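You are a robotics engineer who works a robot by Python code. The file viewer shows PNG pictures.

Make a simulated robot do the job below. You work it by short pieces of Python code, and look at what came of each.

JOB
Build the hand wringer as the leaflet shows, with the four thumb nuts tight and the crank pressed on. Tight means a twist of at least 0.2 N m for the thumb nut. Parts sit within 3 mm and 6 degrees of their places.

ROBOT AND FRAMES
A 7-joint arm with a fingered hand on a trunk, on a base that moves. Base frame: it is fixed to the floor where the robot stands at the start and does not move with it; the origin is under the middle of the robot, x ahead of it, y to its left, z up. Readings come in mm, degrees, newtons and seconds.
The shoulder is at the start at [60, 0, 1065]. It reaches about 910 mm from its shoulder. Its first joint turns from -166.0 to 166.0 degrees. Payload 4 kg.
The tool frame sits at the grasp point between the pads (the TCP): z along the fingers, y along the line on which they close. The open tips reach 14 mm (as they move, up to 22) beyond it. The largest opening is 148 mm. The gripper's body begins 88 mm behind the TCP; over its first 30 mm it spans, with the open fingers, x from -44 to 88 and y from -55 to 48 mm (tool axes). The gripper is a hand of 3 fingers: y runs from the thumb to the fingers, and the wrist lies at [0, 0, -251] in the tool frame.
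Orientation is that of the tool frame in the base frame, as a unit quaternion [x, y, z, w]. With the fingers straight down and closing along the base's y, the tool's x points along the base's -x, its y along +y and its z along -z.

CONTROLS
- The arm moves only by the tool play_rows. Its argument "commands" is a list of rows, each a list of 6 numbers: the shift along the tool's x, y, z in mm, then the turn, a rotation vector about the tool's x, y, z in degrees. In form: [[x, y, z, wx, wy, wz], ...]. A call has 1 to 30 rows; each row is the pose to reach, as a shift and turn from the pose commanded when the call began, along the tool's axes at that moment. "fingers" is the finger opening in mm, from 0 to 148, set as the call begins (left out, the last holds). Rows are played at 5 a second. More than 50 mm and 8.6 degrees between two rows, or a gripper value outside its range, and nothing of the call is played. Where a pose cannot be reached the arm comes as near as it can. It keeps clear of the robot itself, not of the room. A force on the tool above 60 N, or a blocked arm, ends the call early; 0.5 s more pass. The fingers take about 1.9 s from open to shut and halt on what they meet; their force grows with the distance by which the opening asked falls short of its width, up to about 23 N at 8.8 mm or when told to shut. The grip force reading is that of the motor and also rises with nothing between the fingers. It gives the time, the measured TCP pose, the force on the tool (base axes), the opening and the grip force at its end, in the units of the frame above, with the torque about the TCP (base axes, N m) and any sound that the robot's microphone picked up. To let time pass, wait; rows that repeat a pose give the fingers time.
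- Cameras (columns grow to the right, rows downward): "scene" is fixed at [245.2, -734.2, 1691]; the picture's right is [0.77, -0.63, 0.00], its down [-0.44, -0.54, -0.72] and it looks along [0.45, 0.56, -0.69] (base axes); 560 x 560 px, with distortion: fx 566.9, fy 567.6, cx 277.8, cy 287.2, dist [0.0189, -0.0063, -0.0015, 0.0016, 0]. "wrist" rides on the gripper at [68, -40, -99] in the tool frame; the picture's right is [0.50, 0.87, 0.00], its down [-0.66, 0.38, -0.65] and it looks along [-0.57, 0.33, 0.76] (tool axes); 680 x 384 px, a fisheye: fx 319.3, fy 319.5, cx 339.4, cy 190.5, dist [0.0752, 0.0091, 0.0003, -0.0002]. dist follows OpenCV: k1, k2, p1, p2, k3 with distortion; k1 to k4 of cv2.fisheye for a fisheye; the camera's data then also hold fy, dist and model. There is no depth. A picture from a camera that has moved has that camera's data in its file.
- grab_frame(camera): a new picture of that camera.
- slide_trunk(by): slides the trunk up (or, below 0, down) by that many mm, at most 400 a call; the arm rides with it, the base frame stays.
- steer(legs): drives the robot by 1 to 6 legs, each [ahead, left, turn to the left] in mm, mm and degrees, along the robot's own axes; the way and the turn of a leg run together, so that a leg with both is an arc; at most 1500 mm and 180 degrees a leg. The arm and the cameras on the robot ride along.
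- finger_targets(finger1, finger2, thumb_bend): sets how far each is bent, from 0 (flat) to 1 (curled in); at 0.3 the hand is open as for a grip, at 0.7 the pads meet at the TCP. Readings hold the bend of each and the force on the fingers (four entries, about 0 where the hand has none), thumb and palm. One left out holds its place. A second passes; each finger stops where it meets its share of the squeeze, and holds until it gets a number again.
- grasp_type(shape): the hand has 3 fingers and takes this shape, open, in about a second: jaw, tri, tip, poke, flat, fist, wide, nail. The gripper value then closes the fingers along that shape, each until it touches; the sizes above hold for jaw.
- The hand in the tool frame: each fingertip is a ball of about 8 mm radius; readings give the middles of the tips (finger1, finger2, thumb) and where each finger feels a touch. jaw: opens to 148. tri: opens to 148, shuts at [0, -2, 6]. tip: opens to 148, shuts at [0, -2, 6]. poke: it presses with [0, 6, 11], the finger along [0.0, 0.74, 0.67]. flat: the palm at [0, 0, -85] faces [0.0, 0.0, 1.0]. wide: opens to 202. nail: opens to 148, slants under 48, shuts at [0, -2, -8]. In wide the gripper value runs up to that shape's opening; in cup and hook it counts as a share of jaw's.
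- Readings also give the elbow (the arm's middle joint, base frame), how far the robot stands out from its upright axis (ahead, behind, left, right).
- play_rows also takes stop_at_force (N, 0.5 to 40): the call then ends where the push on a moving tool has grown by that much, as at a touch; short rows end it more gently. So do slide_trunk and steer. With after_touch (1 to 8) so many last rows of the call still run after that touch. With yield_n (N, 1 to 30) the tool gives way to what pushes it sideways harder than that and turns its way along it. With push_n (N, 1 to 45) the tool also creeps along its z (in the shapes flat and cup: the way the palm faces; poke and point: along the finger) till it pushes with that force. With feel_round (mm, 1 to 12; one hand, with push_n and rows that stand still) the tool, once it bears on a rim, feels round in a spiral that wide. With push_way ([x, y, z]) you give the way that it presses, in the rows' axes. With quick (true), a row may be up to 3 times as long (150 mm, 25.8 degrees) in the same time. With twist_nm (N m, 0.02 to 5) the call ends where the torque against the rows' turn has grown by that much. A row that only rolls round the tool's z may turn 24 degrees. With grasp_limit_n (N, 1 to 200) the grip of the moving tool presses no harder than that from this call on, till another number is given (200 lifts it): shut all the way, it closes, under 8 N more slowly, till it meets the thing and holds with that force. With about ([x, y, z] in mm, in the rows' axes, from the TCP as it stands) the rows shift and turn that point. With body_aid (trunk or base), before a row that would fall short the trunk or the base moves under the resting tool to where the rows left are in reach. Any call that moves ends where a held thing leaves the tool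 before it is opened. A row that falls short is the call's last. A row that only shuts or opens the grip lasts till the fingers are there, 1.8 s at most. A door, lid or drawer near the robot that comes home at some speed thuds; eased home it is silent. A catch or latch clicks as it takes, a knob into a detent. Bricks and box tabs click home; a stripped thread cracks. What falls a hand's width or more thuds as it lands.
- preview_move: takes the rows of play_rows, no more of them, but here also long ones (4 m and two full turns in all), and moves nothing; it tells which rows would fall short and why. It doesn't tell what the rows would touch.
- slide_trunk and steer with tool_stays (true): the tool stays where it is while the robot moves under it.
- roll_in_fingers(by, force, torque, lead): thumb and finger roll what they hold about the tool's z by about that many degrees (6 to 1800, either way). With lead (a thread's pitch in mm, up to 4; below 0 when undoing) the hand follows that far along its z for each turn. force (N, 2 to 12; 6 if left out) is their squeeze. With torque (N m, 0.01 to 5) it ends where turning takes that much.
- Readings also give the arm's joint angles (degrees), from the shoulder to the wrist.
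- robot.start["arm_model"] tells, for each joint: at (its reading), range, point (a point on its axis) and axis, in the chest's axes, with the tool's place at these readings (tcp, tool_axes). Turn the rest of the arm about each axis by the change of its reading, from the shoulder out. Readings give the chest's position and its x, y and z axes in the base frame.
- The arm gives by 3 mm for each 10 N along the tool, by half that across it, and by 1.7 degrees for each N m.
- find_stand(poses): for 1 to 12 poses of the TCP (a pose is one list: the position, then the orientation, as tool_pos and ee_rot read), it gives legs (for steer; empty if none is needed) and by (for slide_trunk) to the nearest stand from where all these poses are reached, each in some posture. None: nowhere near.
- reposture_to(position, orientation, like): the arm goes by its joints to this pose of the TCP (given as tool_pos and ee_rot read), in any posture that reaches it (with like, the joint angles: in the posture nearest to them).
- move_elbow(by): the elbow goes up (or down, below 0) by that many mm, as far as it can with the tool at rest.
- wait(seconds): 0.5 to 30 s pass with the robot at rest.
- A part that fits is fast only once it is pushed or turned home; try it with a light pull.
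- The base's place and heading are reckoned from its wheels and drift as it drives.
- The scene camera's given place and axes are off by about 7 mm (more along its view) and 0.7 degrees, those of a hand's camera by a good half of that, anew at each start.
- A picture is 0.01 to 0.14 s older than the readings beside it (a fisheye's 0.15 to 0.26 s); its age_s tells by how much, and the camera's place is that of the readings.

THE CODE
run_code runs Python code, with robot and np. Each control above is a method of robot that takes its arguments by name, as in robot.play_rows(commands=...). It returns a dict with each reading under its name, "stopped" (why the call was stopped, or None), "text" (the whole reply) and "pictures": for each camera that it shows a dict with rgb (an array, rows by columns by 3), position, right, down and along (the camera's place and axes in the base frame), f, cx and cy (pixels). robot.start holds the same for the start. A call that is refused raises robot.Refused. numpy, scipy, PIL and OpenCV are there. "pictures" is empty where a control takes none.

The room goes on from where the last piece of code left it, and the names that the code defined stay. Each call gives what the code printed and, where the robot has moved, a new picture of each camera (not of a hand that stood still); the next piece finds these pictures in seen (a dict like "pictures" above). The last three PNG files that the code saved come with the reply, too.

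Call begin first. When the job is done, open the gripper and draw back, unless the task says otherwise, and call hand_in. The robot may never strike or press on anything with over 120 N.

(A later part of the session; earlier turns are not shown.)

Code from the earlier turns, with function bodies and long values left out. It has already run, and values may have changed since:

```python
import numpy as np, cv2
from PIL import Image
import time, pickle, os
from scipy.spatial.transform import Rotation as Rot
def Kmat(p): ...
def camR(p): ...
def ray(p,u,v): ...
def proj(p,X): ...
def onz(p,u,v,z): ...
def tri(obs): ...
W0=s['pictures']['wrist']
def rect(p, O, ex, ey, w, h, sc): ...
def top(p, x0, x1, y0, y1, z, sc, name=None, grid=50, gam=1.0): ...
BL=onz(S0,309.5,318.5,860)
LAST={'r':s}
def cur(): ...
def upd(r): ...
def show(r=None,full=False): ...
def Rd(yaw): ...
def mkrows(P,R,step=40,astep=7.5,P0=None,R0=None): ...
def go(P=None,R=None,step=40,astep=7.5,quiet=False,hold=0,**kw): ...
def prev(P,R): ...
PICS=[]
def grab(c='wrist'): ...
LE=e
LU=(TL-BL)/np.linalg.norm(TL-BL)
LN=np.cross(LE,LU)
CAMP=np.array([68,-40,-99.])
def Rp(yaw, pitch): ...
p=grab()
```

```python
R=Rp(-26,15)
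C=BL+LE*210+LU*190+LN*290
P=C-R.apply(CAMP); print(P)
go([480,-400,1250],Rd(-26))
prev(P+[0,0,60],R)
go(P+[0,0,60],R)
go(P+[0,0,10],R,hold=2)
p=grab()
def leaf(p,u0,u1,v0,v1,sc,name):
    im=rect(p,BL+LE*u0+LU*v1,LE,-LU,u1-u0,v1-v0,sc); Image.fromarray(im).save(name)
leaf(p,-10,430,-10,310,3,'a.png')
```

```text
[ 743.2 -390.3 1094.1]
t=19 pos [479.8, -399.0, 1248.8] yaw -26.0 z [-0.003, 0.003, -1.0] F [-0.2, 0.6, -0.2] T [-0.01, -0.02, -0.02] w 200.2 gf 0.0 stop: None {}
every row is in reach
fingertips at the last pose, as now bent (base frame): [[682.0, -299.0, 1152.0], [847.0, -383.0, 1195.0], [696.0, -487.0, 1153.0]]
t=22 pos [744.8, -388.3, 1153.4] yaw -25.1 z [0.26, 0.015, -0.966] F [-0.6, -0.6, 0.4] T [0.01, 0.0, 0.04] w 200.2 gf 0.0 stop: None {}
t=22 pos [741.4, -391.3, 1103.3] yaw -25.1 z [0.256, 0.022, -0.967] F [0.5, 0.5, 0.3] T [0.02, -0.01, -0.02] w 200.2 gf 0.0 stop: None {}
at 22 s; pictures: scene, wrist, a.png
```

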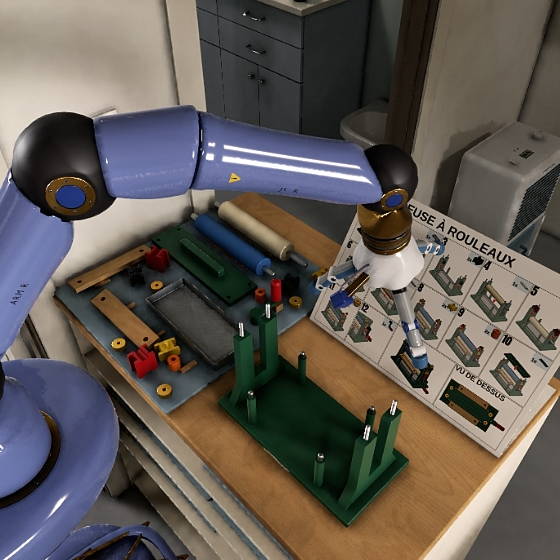

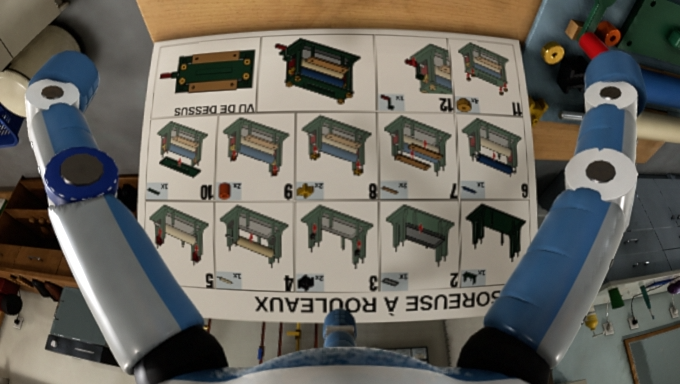

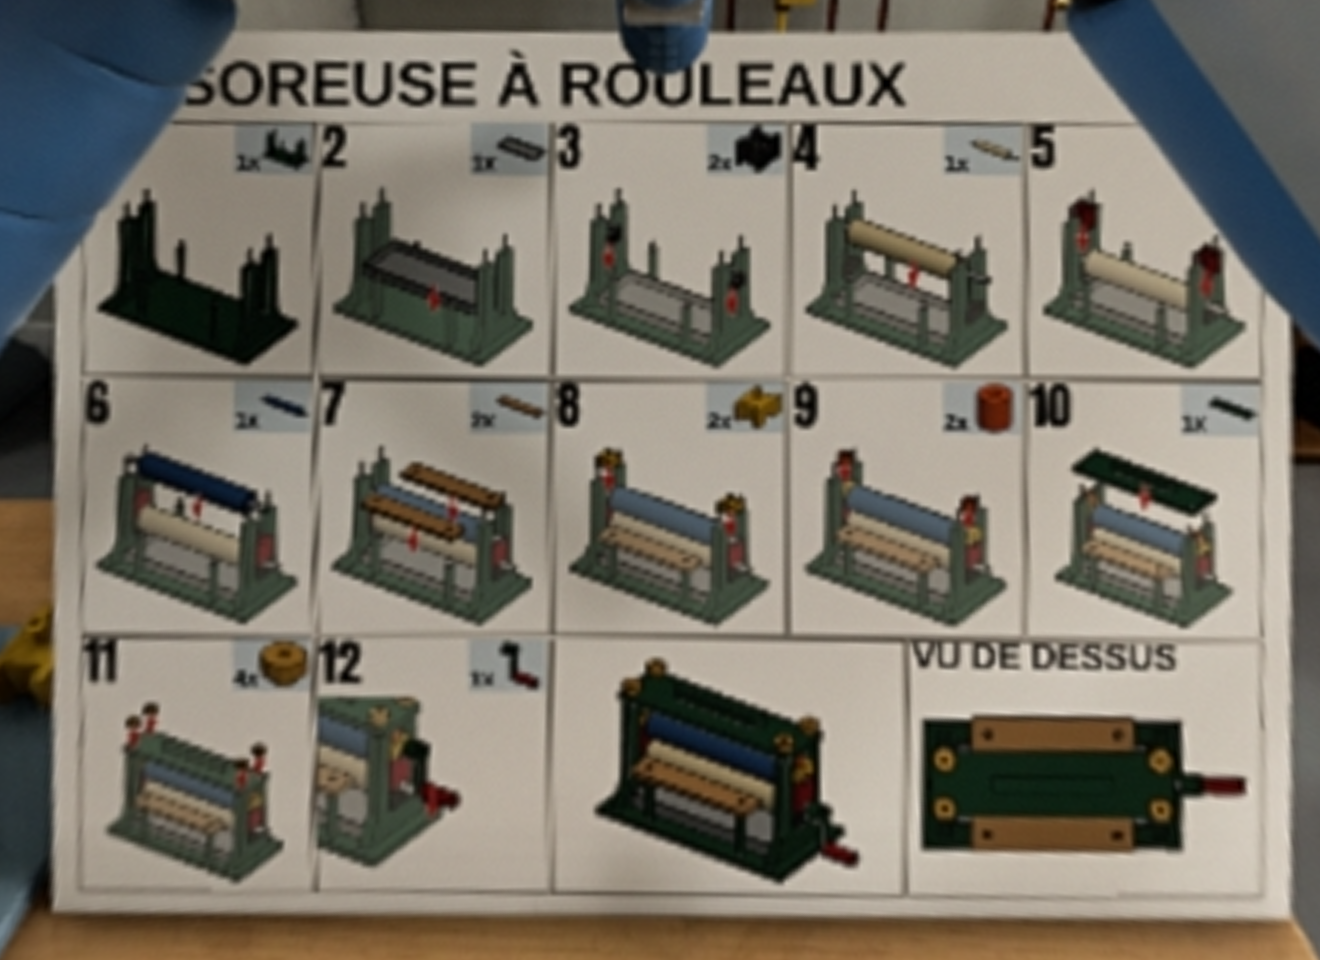

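```python
r=upd(robot.finger_targets(finger1=0.0,finger2=1.0,thumb_bend=0.0)); print(r['fingertips'],r['bend'])
p=grab()
```

```text
[[96.2, 55.8, -13.0], [-52.1, 30.1, 11.4], [-0.2, -111.6, -14.7]] [0.03, 0.41, 0.0]
at 24 s; pictures: scene, wrist
```

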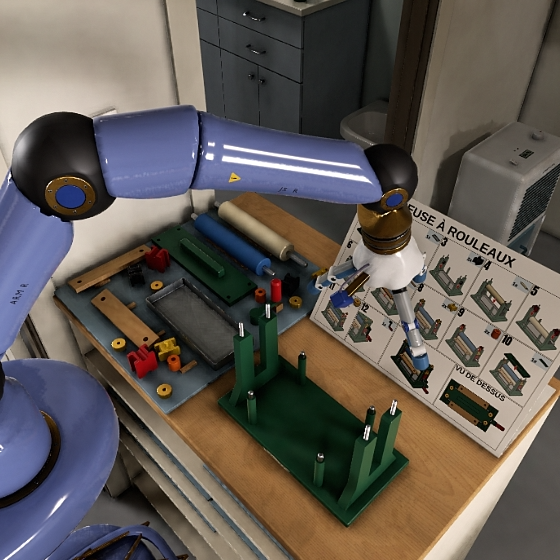

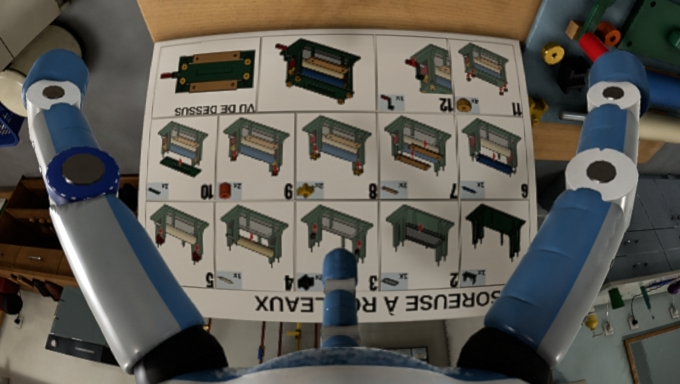

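```python
r=upd(robot.wait(seconds=2)); print(r['fingertips'],r['bend'],r['finger forces'])
```

```text
[[96.2, 55.8, -13.0], [18.0, -11.1, -25.2], [-0.2, -111.6, -14.7]] [0.03, 0.9, 0.0] [0.0, 0.0, 0.0, 0.0, 0.0, 0.1]
at 26 s; pictures: scene, wrist
```

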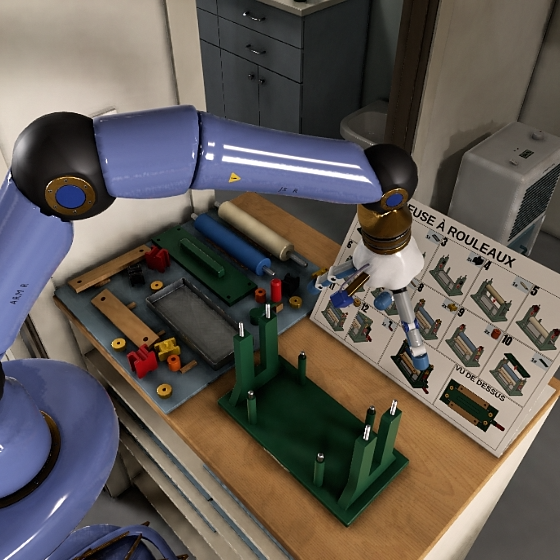

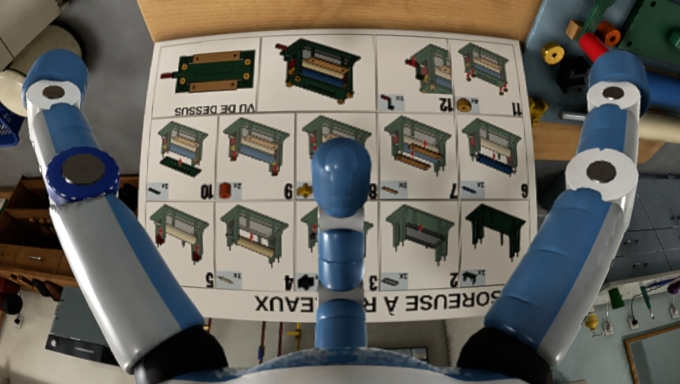

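```python
LP=[]
R=Rp(-26,17)
for u in (168,88,250,330):
    C=BL+LE*u+LU*205+LN*190
    P=C-R.apply(CAMP)
    r=go(P,R,step=25,hold=2,stop_at_force=4)
    if r['stopped']: break
    LP.append(grab())
def leafim(p,u0,u1,v0,v1,sc):
    im=rect(p,BL+LE*u0+LU*v1,LE,-LU,u1-u0,v1-v0,sc); return (255*np.clip(im/200.,0,1)**.75).astype(np.uint8)
Image.fromarray(leafim(LP[1],5,255,85,265,6)).save('a.png')
Image.fromarray(leafim(LP[3],165,415,85,265,6)).save('b.png')
Image.fromarray(leafim(LP[0],85,335,85,265,6)).save('c.png')
```

```text
t=31 pos [837.0, -341.0, 1062.7] yaw -24.9 z [0.29, 0.018, -0.957] F [-0.5, 0.7, -0.2] T [0.0, 0.03, -0.03] w 178.2 gf 0.1 stop: None {}
t=35 pos [830.0, -262.8, 1060.2] yaw -24.8 z [0.296, 0.025, -0.955] F [-0.2, 0.3, -0.5] T [0.02, 0.01, -0.01] w 178.2 gf 0.0 stop: None {}
t=42 pos [843.7, -423.3, 1059.0] yaw -24.8 z [0.296, 0.025, -0.955] F [-0.4, -0.5, -0.6] T [-0.01, -0.02, 0.0] w 178.2 gf 0.1 stop: None {}
t=44 pos [845.6, -472.3, 1061.5] yaw -24.9 z [0.289, 0.021, -0.957] F [-0.6, -0.1, -0.1] T [-0.01, -0.01, 0.05] w 178.2 gf 0.0 stop: None {}
at 44 s; pictures: scene, wrist, a.png, b.png, c.png
```

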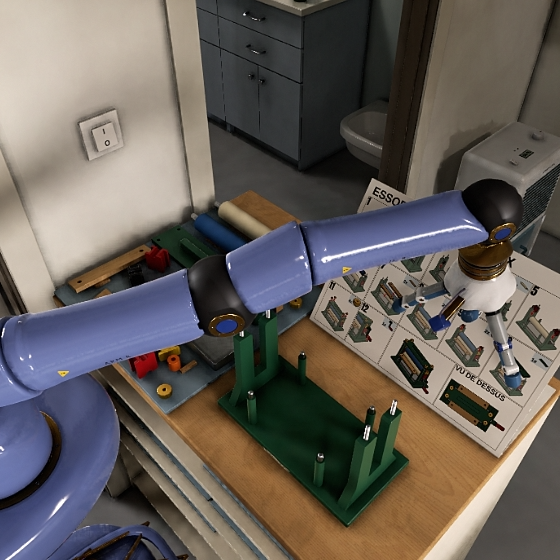

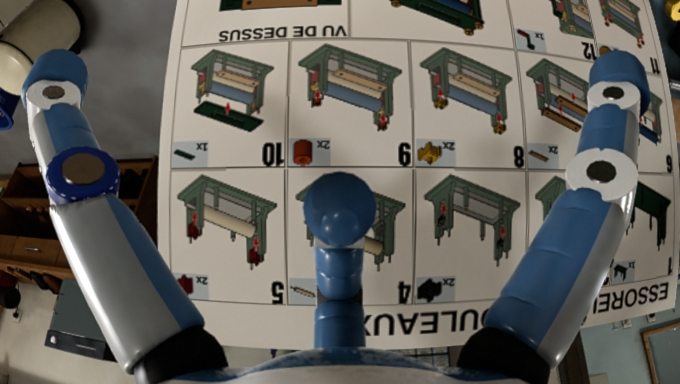

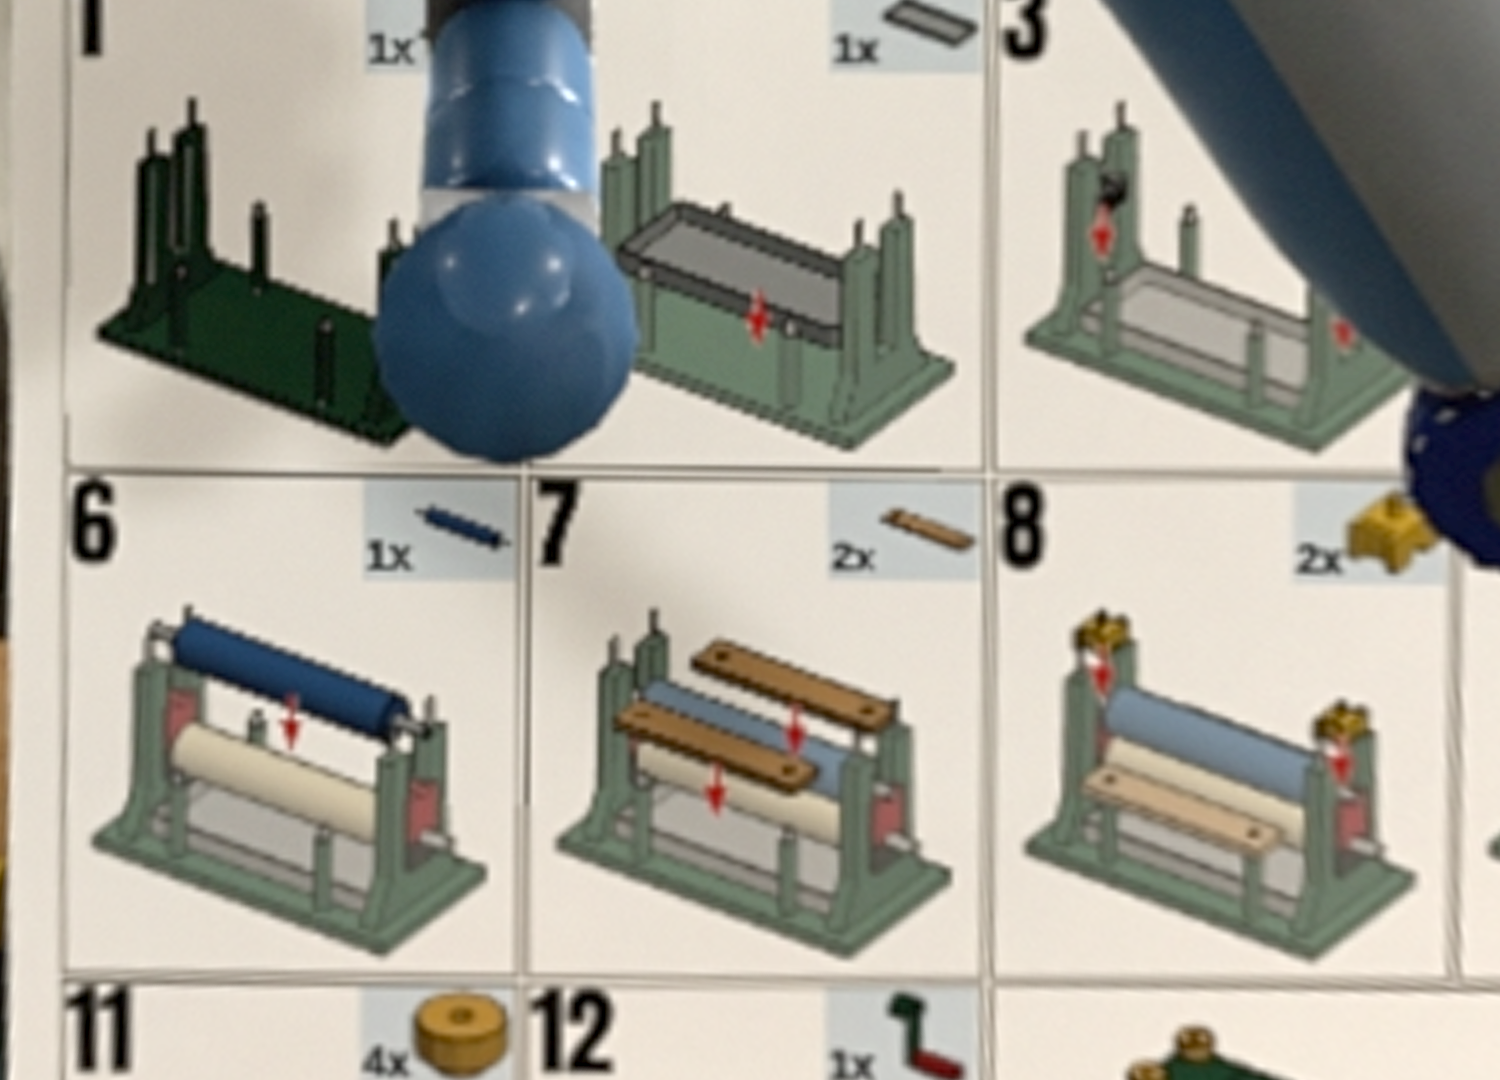

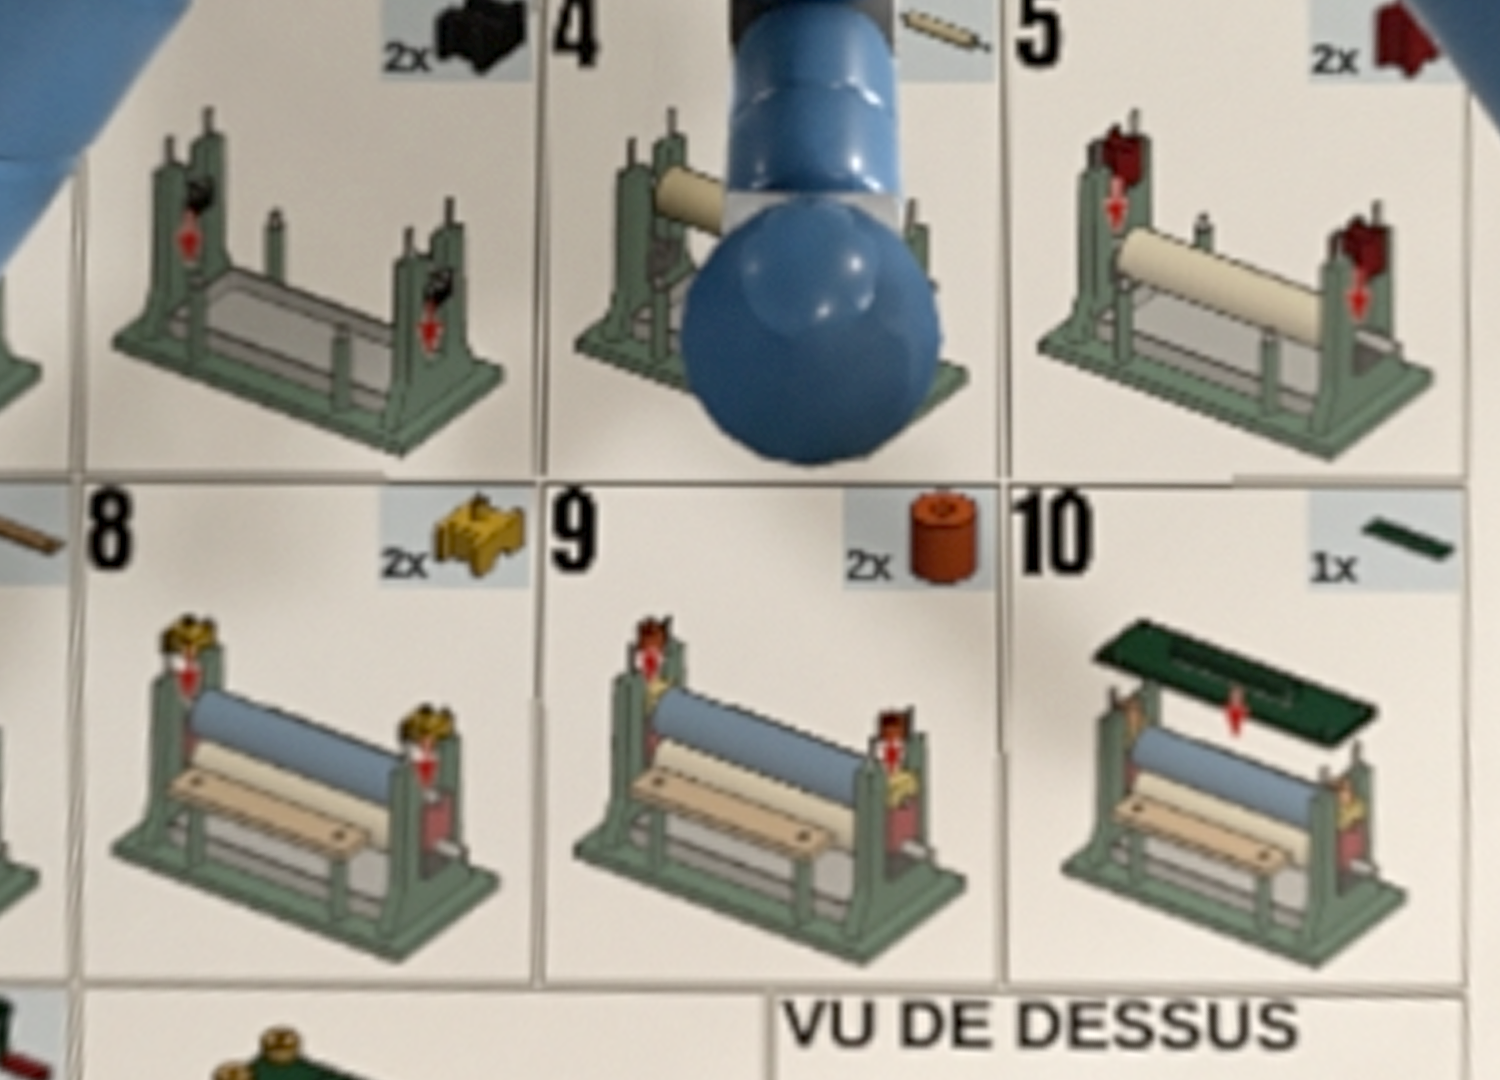

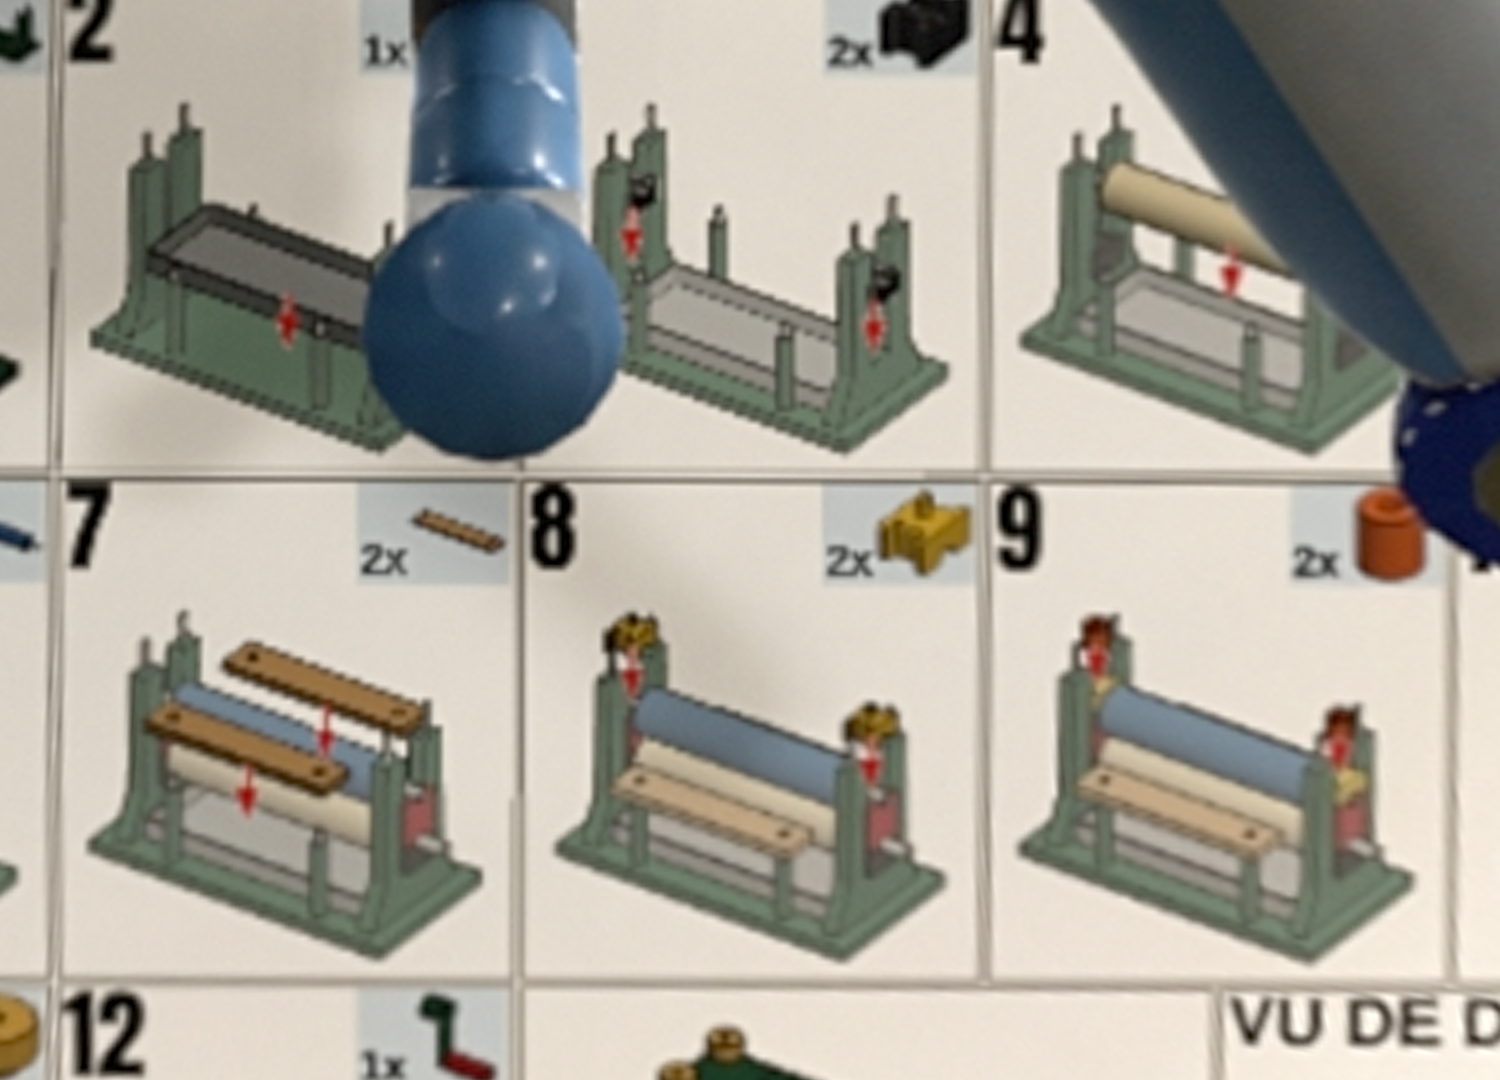

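```python
R=Rp(-26,17)
C=BL+LE*250+LU*205+LN*200; go(C-R.apply(CAMP),R,step=25)
R=Rp(-26,8)
for u in (240,190):
    C=BL+LE*u+LU*150+LN*180
    P=C-R.apply(CAMP); print(C,P,[P+R.apply(t) for t in LAST['r']['fingertips']])
    r=go(P,R,step=25,hold=2,stop_at_force=4)
    if r['stopped']: break
    LP.append(grab())
Image.fromarray(leafim(LP[-2],165,415,0,100,6)).save('a.png')
Image.fromarray(leafim(LP[-1],5,305,0,100,6)).save('b.png')
```

```text
t=45 pos [836.5, -423.4, 1066.6] yaw -24.9 z [0.289, 0.021, -0.957] F [0.0, 0.2, 0.2] T [0.02, 0.03, 0.04] w 178.2 gf 0.0 stop: None {}
[ 719.2 -422.3 1079.8] [ 810.8 -415.2  992.7] [array([ 747.6, -322.9,  998. ]), array([ 783.6, -418.3, 1033.9]), array([ 760.6, -515.7,  999.4])]
t=49 pos [809.5, -415.6, 992.5] yaw -25.8 z [0.137, 0.017, -0.99] F [0.0, 0.1, 0.1] T [-0.02, 0.0, -0.01] w 178.2 gf 0.0 stop: None {}
[ 715.4 -372.5 1079.8] [ 807.  -365.3  992.7] [array([ 743.7, -273.1,  998. ]), array([ 779.8, -368.5, 1033.9]), array([ 756.8, -465.8,  999.4])]
t=52 pos [807.3, -364.3, 991.8] yaw -25.8 z [0.146, 0.011, -0.989] F [0.1, -0.1, -1.0] T [0.01, -0.03, 0.0] w 178.2 gf 0.1 stop: None {}
at 52 s; pictures: scene, wrist, a.png, b.png
```

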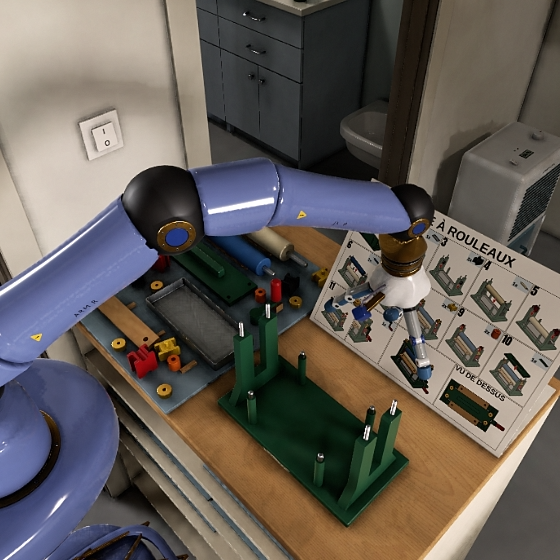

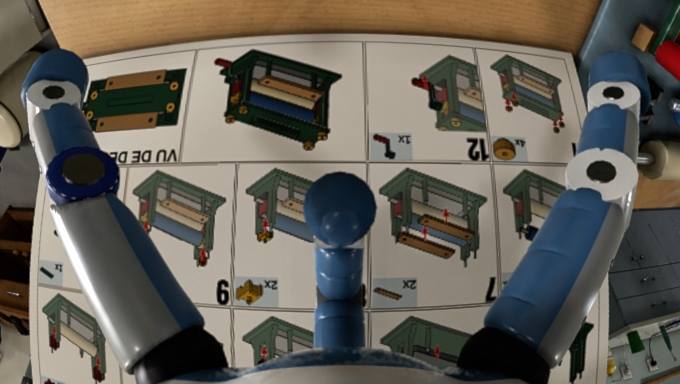

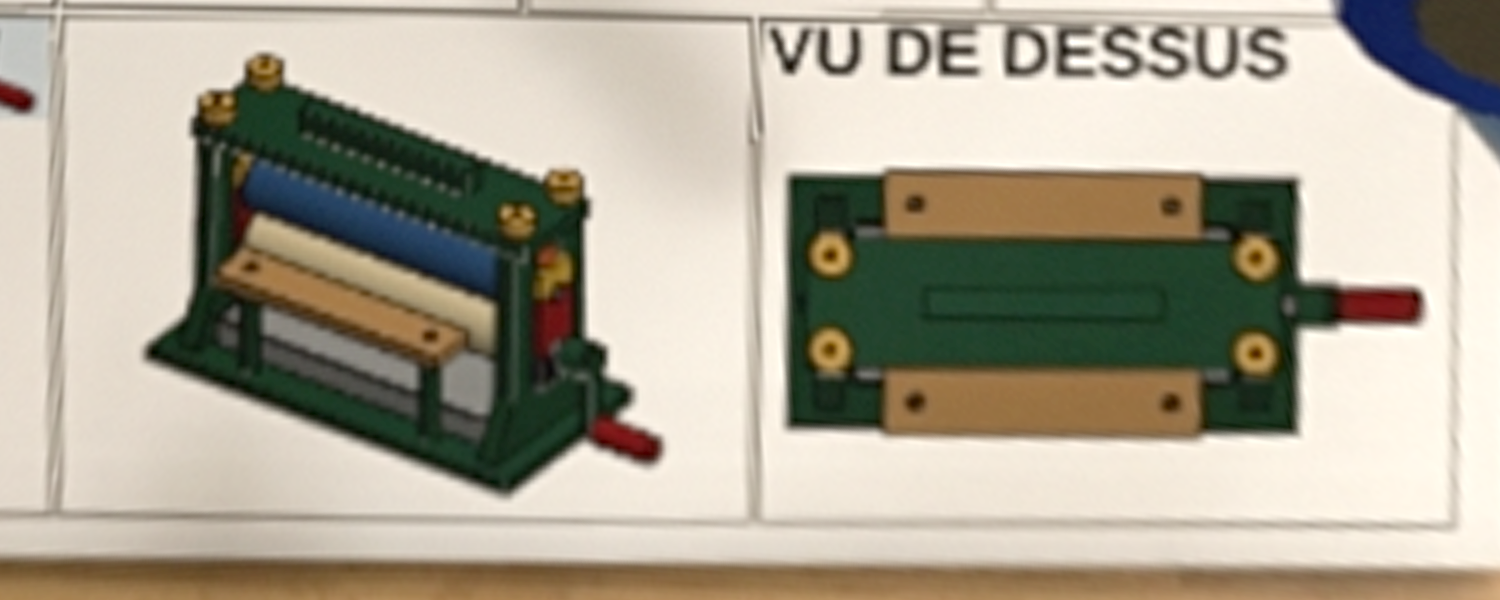

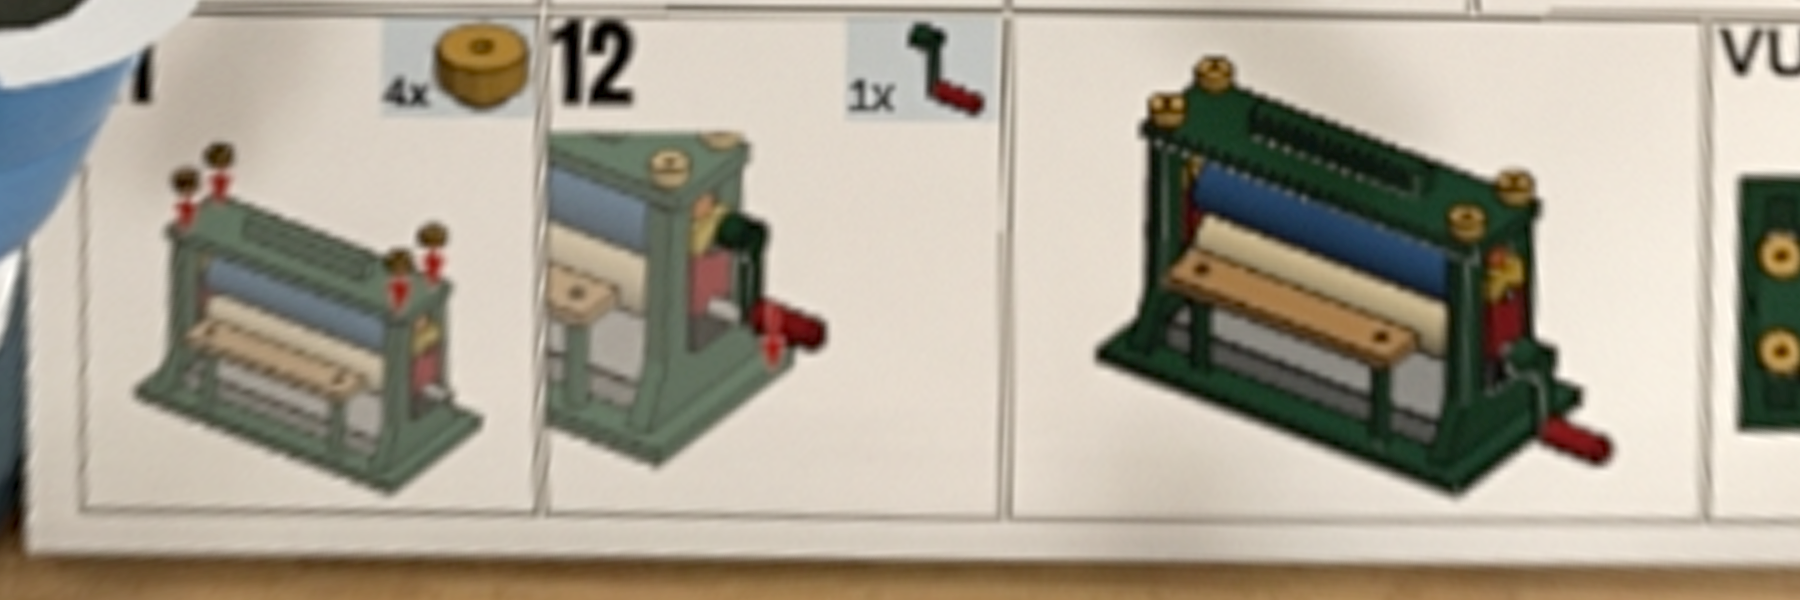

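```python
go([775,-365,1100],Rp(-26,8),step=25)
go([620,-370,1170],Rd(-26))
r=upd(robot.grasp_type(shape='wide')); r=upd(robot.wait(seconds=1.5))
# commanded-pose tracking
CMD={'P':None,'R':None}
def sync():
    CMD['P'],CMD['R']=cur()
sync()
LOG=[]
def mv(P=None,R=None,step=40,astep=7.5,quiet=False,hold=1,**kw):
    P=CMD['P'] if P is None else np.array(P,float); R=CMD['R'] if R is None else R
    while True:
        rows=mkrows(P,R,step,astep,CMD['P'],CMD['R'])
        done=len(rows)+hold<=30
        rows=rows+[rows[-1]]*hold if done else rows[:min(28,len(rows)-1)]
        r=upd(robot.play_rows(commands=rows,**kw))
        l=np.array(rows[-1]); CMD['P']=CMD['P']+CMD['R'].apply(l[:3]); CMD['R']=CMD['R']*Rot.from_rotvec(l[3:],degrees=True)
        if r['stopped'] or any(k in kw for k in ('push_n','yield_n')): sync()
        if done or r['stopped']: break
    p,q=cur(); dP=p-CMD['P']; dR=(q*CMD['R'].inv()).as_rotvec(degrees=True)
    LOG.append((CMD['P'].copy(),CMD['R'],p,q,r))
    if not quiet or r['stopped']:
        show(r); print('     meas-cmd',dP,np.round(dR,2).tolist())
    return r
def grab(c='wrist'):
    r=robot.grab_frame(camera=c); p=r['pictures'][c]; p['tool_pos'],p['R']=cur(); p['cam']=c; p['cP']=CMD['P'].copy(); p['cR']=CMD['R']; p['r']=LAST['r']; PICS.append(p); p['i']=len(PICS)-1; return p
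SV=[]
for P,yaw in [([620,-370,1150],-26),([560,-370,1130],-26),([560,-370,1130],30),([620,-330,1130],60),([620,-400,1130],-70),([620,-400,1130],-116),([620,-370,1130],-170),([620,-370,1130],-206)]:
    mv(P,Rd(yaw),hold=2); SV.append(grab())
def sheet(ps,name,cols=2,sc=1.2,gam=.75):
    ims=[cv2.resize((255*(p['rgb']/255.)**gam).astype(np.uint8),None,fx=sc,fy=sc,interpolation=cv2.INTER_CUBIC) for p in ps]
    while len(ims)%cols: ims.append(ims[0]*0)
    Image.fromarray(np.vstack([np.hstack(ims[i:i+cols]) for i in range(0,len(ims),cols)])).save(name)
sheet(SV[:4],'a.png'); sheet(SV[4:],'b.png')
```

```text
t=53 pos [775.4, -364.2, 1100.3] yaw -25.9 z [0.137, 0.007, -0.991] F [-0.2, 0.9, -0.3] T [-0.04, -0.03, 0.02] w 178.2 gf 0.0 stop: None {}
t=54 pos [619.1, -371.3, 1168.4] yaw -26.2 z [0.001, -0.002, -1.0] F [-0.1, 0.3, -0.2] T [0.01, 0.04, -0.02] w 178.2 gf 0.1 stop: None {}
t=57 pos [620.2, -368.5, 1150.3] yaw -26.0 z [0.0, 0.0, -1.0] F [0.8, -0.3, 0.5] T [0.01, -0.01, 0.0] w 201.0 gf 0.1 stop: None {}
     meas-cmd [0.2 1.5 0.3] [0.0, 0.0, -0.02]
t=58 pos [559.4, -368.1, 1131.5] yaw -26.0 z [0.0, 0.0, -1.0] F [0.3, 0.6, 0.6] T [0.02, -0.06, -0.01] w 201.0 gf 0.0 stop: None {}
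     meas-cmd [-0.6  1.9  1.5] [0.0, 0.0, -0.02]
t=60 pos [560.6, -369.1, 1132.1] yaw 30.4 z [-0.004, -0.001, -1.0] F [-0.2, -1.0, -0.4] T [0.01, -0.02, -0.03] w 201.0 gf 0.0 stop: None {}
     meas-cmd [0.6 0.9 2.1] [-0.06, 0.22, 0.38]
t=62 pos [619.8, -329.8, 1134.8] yaw 60.0 z [-0.002, -0.004, -1.0] F [1.3, 0.7, -0.4] T [0.0, -0.01, -0.01] w 201.0 gf 0.0 stop: None {}
     meas-cmd [-0.2  0.2  4.8] [-0.21, 0.14, 0.0]
t=66 pos [620.3, -398.5, 1133.1] yaw -70.0 z [-0.003, 0.002, -1.0] F [0.0, -0.3, -0.7] T [0.01, 0.0, 0.02] w 201.0 gf 0.0 stop: None {}
     meas-cmd [0.3 1.5 3.1] [0.13, 0.19, 0.04]
t=68 pos [620.2, -398.9, 1132.9] yaw -116.1 z [-0.003, 0.005, -1.0] F [-0.3, 0.9, 0.4] T [0.0, -0.03, 0.0] w 201.0 gf 0.1 stop: None {}
     meas-cmd [0.2 1.1 2.9] [0.29, 0.18, -0.15]
t=70 pos [620.3, -368.5, 1133.6] yaw -169.9 z [-0.0, 0.002, -1.0] F [-0.7, -0.6, 0.2] T [-0.02, 0.01, 0.03] w 201.0 gf 0.1 stop: None {}
     meas-cmd [0.3 1.5 3.6] [0.11, 0.01, 0.1]
t=72 pos [620.3, -369.5, 1133.6] yaw 154.1 z [-0.005, -0.003, -1.0] F [-0.1, 0.3, -0.7] T [-0.01, -0.01, -0.01] w 201.0 gf 0.0 stop: None {}
     meas-cmd [0.3 0.5 3.6] [-0.17, 0.27, 0.12]
at 72 s; pictures: scene, wrist, a.png, b.png
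```

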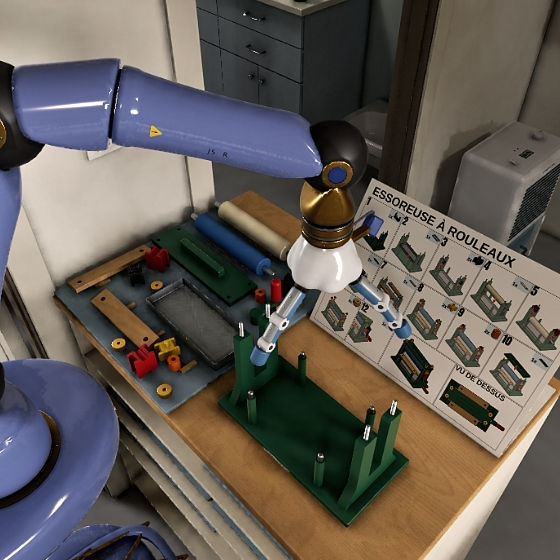

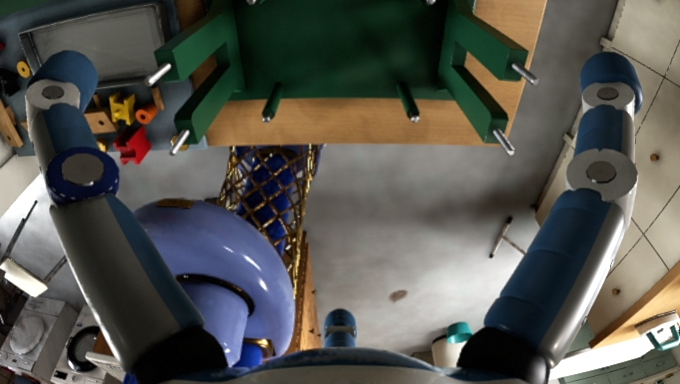

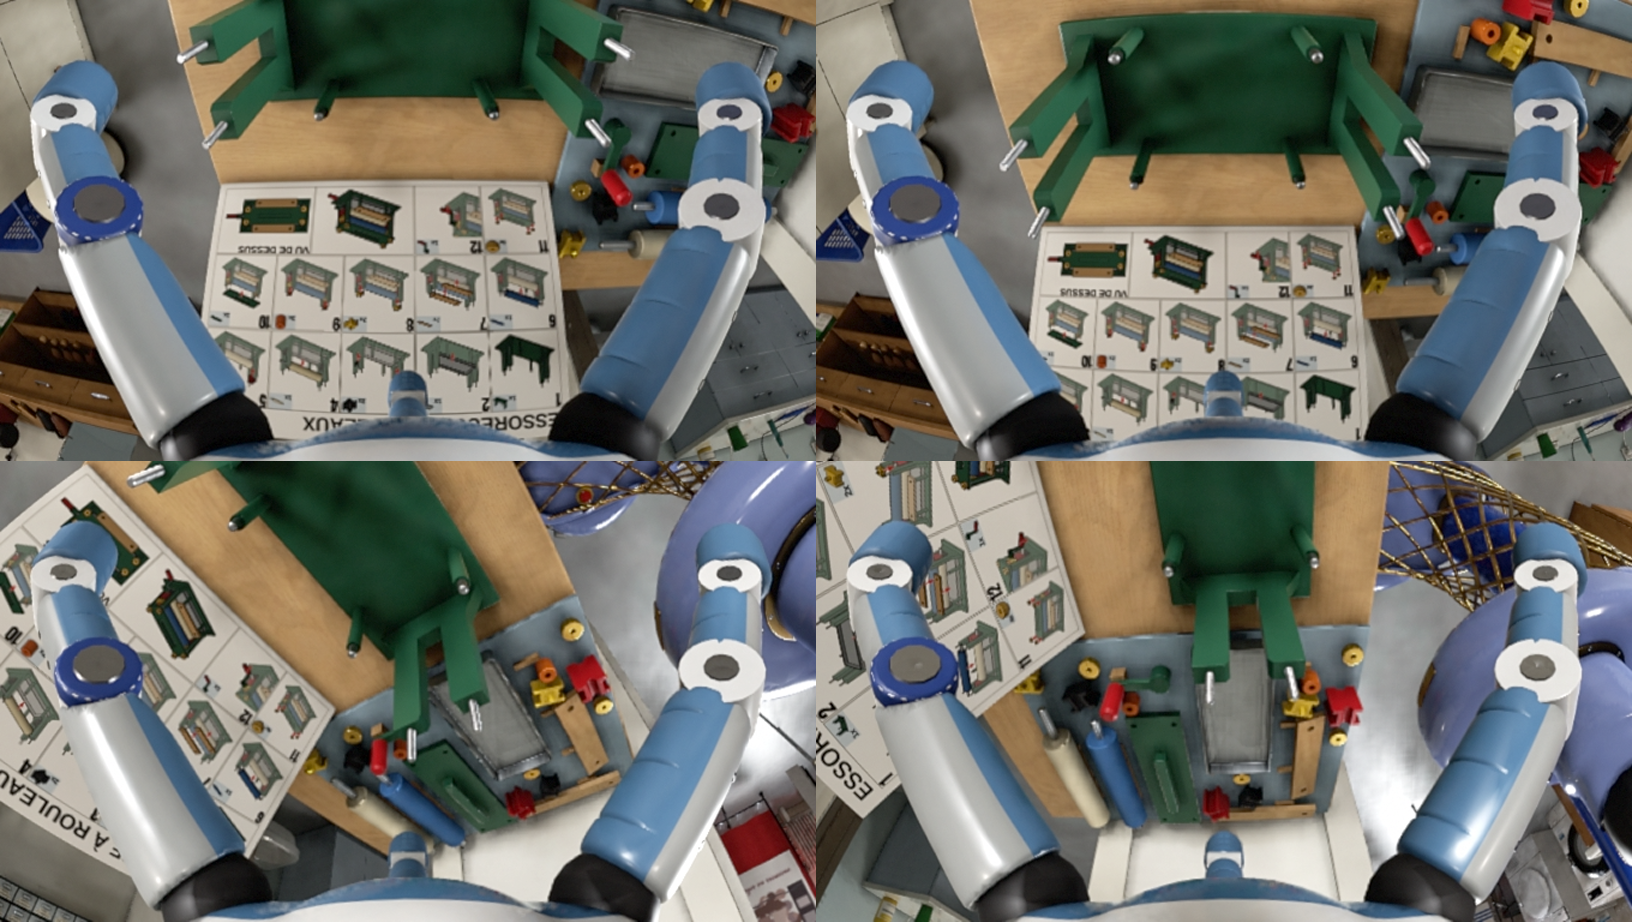

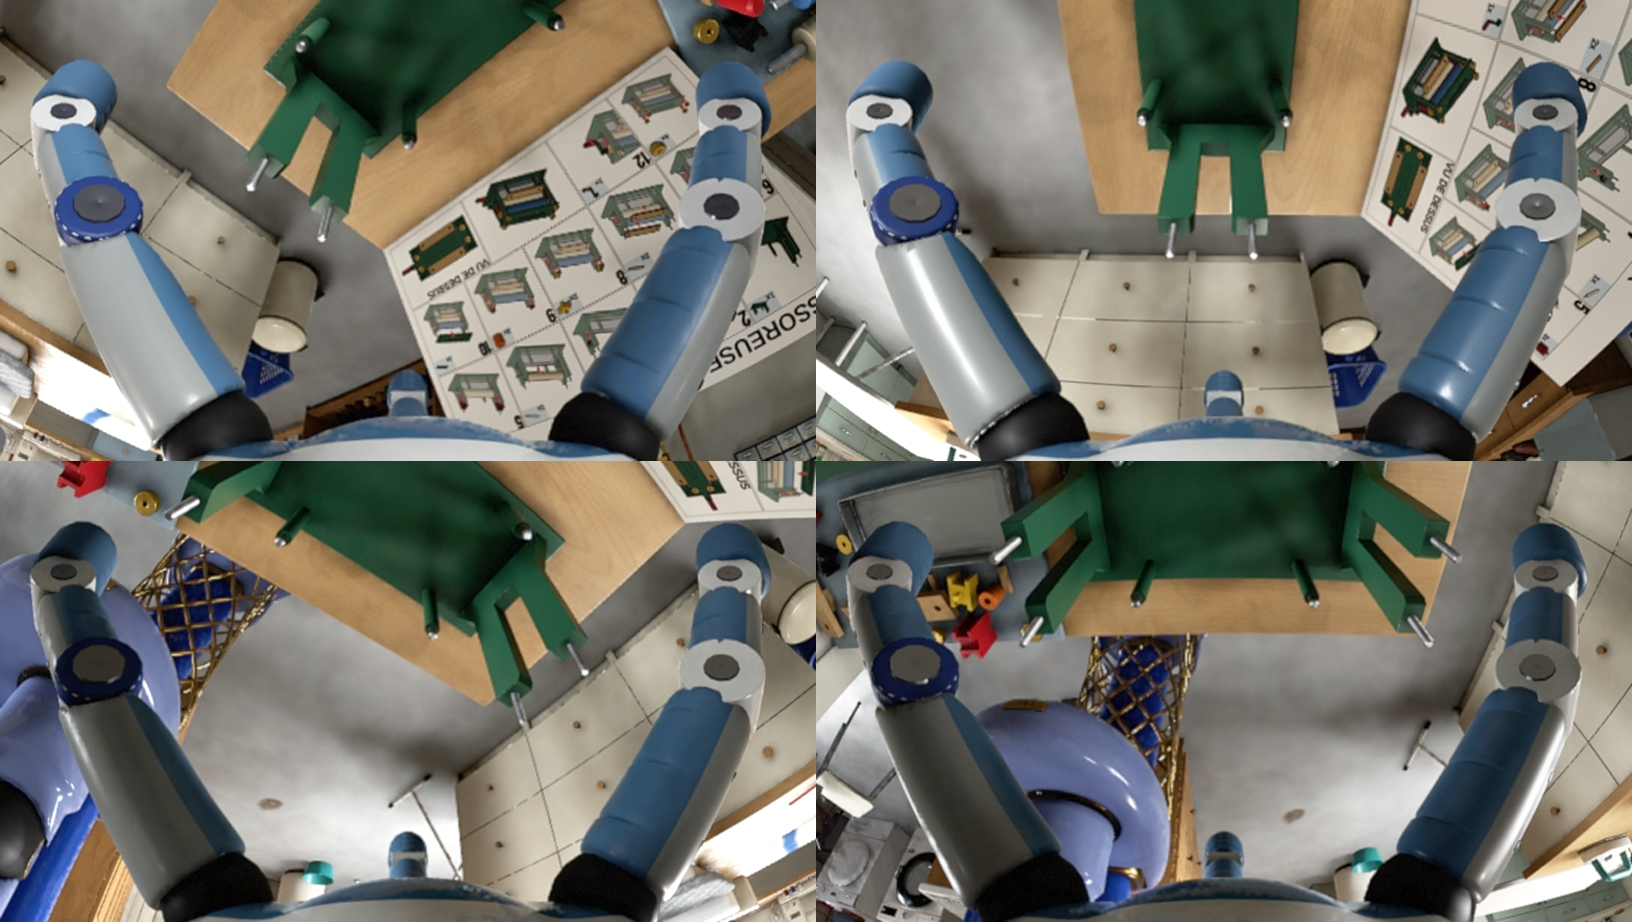

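```python
for p in SV:
    r=p['r']; print(p['R'].inv().apply(p['position']-p['tool_pos']), np.round(p['R'].inv().as_matrix()@camR(p),3).ravel().tolist(), r['chest position'], r['joint angles'],p['age_s'])
print(os.cpu_count(), cv2.__version__)
```

```text
[ 68.2 -40.6 -99.7] [0.498, -0.657, -0.566, 0.867, 0.377, 0.325, -0.0, -0.652, 0.758] [145.8, -172.8, 1144.7] [27.5, 17.7, 2.2, 88.3, -0.7, 74.2, -88.7] 0.235
[  67.3  -40.  -100.4] [0.499, -0.656, -0.566, 0.867, 0.379, 0.325, 0.001, -0.653, 0.758] [146.0, -172.9, 1144.6] [30.2, 9.3, 1.0, 102.9, -0.2, 67.7, -92.7] 0.233
[  67.5  -39.3 -100.3] [0.499, -0.653, -0.569, 0.867, 0.377, 0.327, 0.001, -0.656, 0.754] [145.8, -172.8, 1144.6] [34.4, 9.7, 5.7, 102.4, -1.1, 68.1, -148.4] 0.228
[ 66.8 -39.6 -98.1] [0.503, -0.652, -0.567, 0.864, 0.38, 0.329, 0.001, -0.655, 0.755] [145.6, -172.9, 1144.7] [30.7, 16.0, 11.9, 93.9, -3.7, 70.5, -167.8] 0.242
[ 69.  -38.4 -99. ] [0.502, -0.654, -0.565, 0.865, 0.38, 0.328, 0.0, -0.654, 0.757] [145.7, -172.7, 1144.6] [21.9, 21.1, -9.4, 86.7, 3.5, 72.8, -51.5] 0.25
[ 69.  -39.4 -97.6] [0.502, -0.654, -0.566, 0.865, 0.378, 0.33, -0.003, -0.655, 0.756] [145.8, -172.8, 1144.6] [16.4, 21.6, -16.9, 86.8, 6.6, 72.9, -7.8] 0.245
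[ 70.3 -38.9 -99.8] [0.499, -0.656, -0.566, 0.866, 0.377, 0.327, -0.001, -0.654, 0.756] [145.9, -172.8, 1144.6] [6.2, 19.8, -25.1, 90.2, 8.8, 71.9, 47.4] 0.223
[ 70.3 -40.9 -98.1] [0.499, -0.654, -0.568, 0.867, 0.378, 0.326, 0.001, -0.655, 0.756] [146.1, -172.8, 1143.2] [-0.2, 21.3, -33.9, 89.9, 12.0, 72.7, 80.8] 0.237
2 4.12.0
at 72 s; pictures: none, as the robot has not moved
```

```python
ALLP=SV+LP
Ms=[p['R'].inv().as_matrix()@camR(p) for p in ALLP]
RC=Rot.from_matrix(Ms).mean(); TC=np.mean([p['R'].inv().apply(p['position']-p['tool_pos']) for p in ALLP],0)
print(TC,np.round(RC.as_matrix(),4).tolist())
RC0=Rot.from_matrix(np.diag([-1,1,-1.])@camR(W0)); print(np.round(RC0.as_matrix(),4).tolist(),(RC0.inv()*RC).as_rotvec(degrees=True)*10)
def tool_from(p):
    R=Rot.from_matrix(camR(p))*RC.inv(); return p['position']-R.apply(TC),R
for p in SV:
    P,R=tool_from(p); print(P-p['cP'],np.round((R*p['cR'].inv()).as_rotvec(degrees=True),2).tolist(),'  meas',p['tool_pos']-P)
a=grab();b=grab();print(a['position'],b['position'],a['along']*100,b['along']*100)
```

```text
[ 68.2 -39.1 -99.1] [[0.4998, -0.6551, -0.5666], [0.8661, 0.3777, 0.3274], [-0.0004, -0.6544, 0.7562]]
[[0.5, -0.6552, -0.5663], [0.866, 0.3784, 0.3268], [0.0001, -0.6538, 0.7567]] [-0.4  0.1  0.3]
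[-0.7 -0.   0.7] [-0.01, 0.14, -0.14]   meas [ 0.9  1.5 -0.4]
[-0.3  0.5  2.6] [-0.1, 0.11, -0.06]   meas [-0.3  1.4 -1.1]
[1.6 1.2 3.4] [0.02, 0.05, 0.31]   meas [-1.  -0.3 -1.3]
[0.7 1.3 3.9] [-0.14, 0.06, 0.21]   meas [-0.9 -1.1  0.9]
[0.7 2.6 2.9] [0.13, 0.26, 0.2]   meas [-0.4 -1.1  0.2]
[0.8 1.9 1.4] [0.25, 0.05, -0.01]   meas [-0.6 -0.8  1.5]
[2.4 1.6 4.2] [0.11, -0.03, 0.07]   meas [-2.1 -0.1 -0.6]
[2.9 1.4 2.6] [-0.07, 0.33, 0.06]   meas [-2.6 -0.9  1. ]
[ 701.9 -363.1 1231.3] [ 701.9 -363.1 1231.3] [-65.7  -4.7 -75.2] [-65.7  -4.7 -75.2]
at 72 s; pictures: none, as the robot has not moved
```

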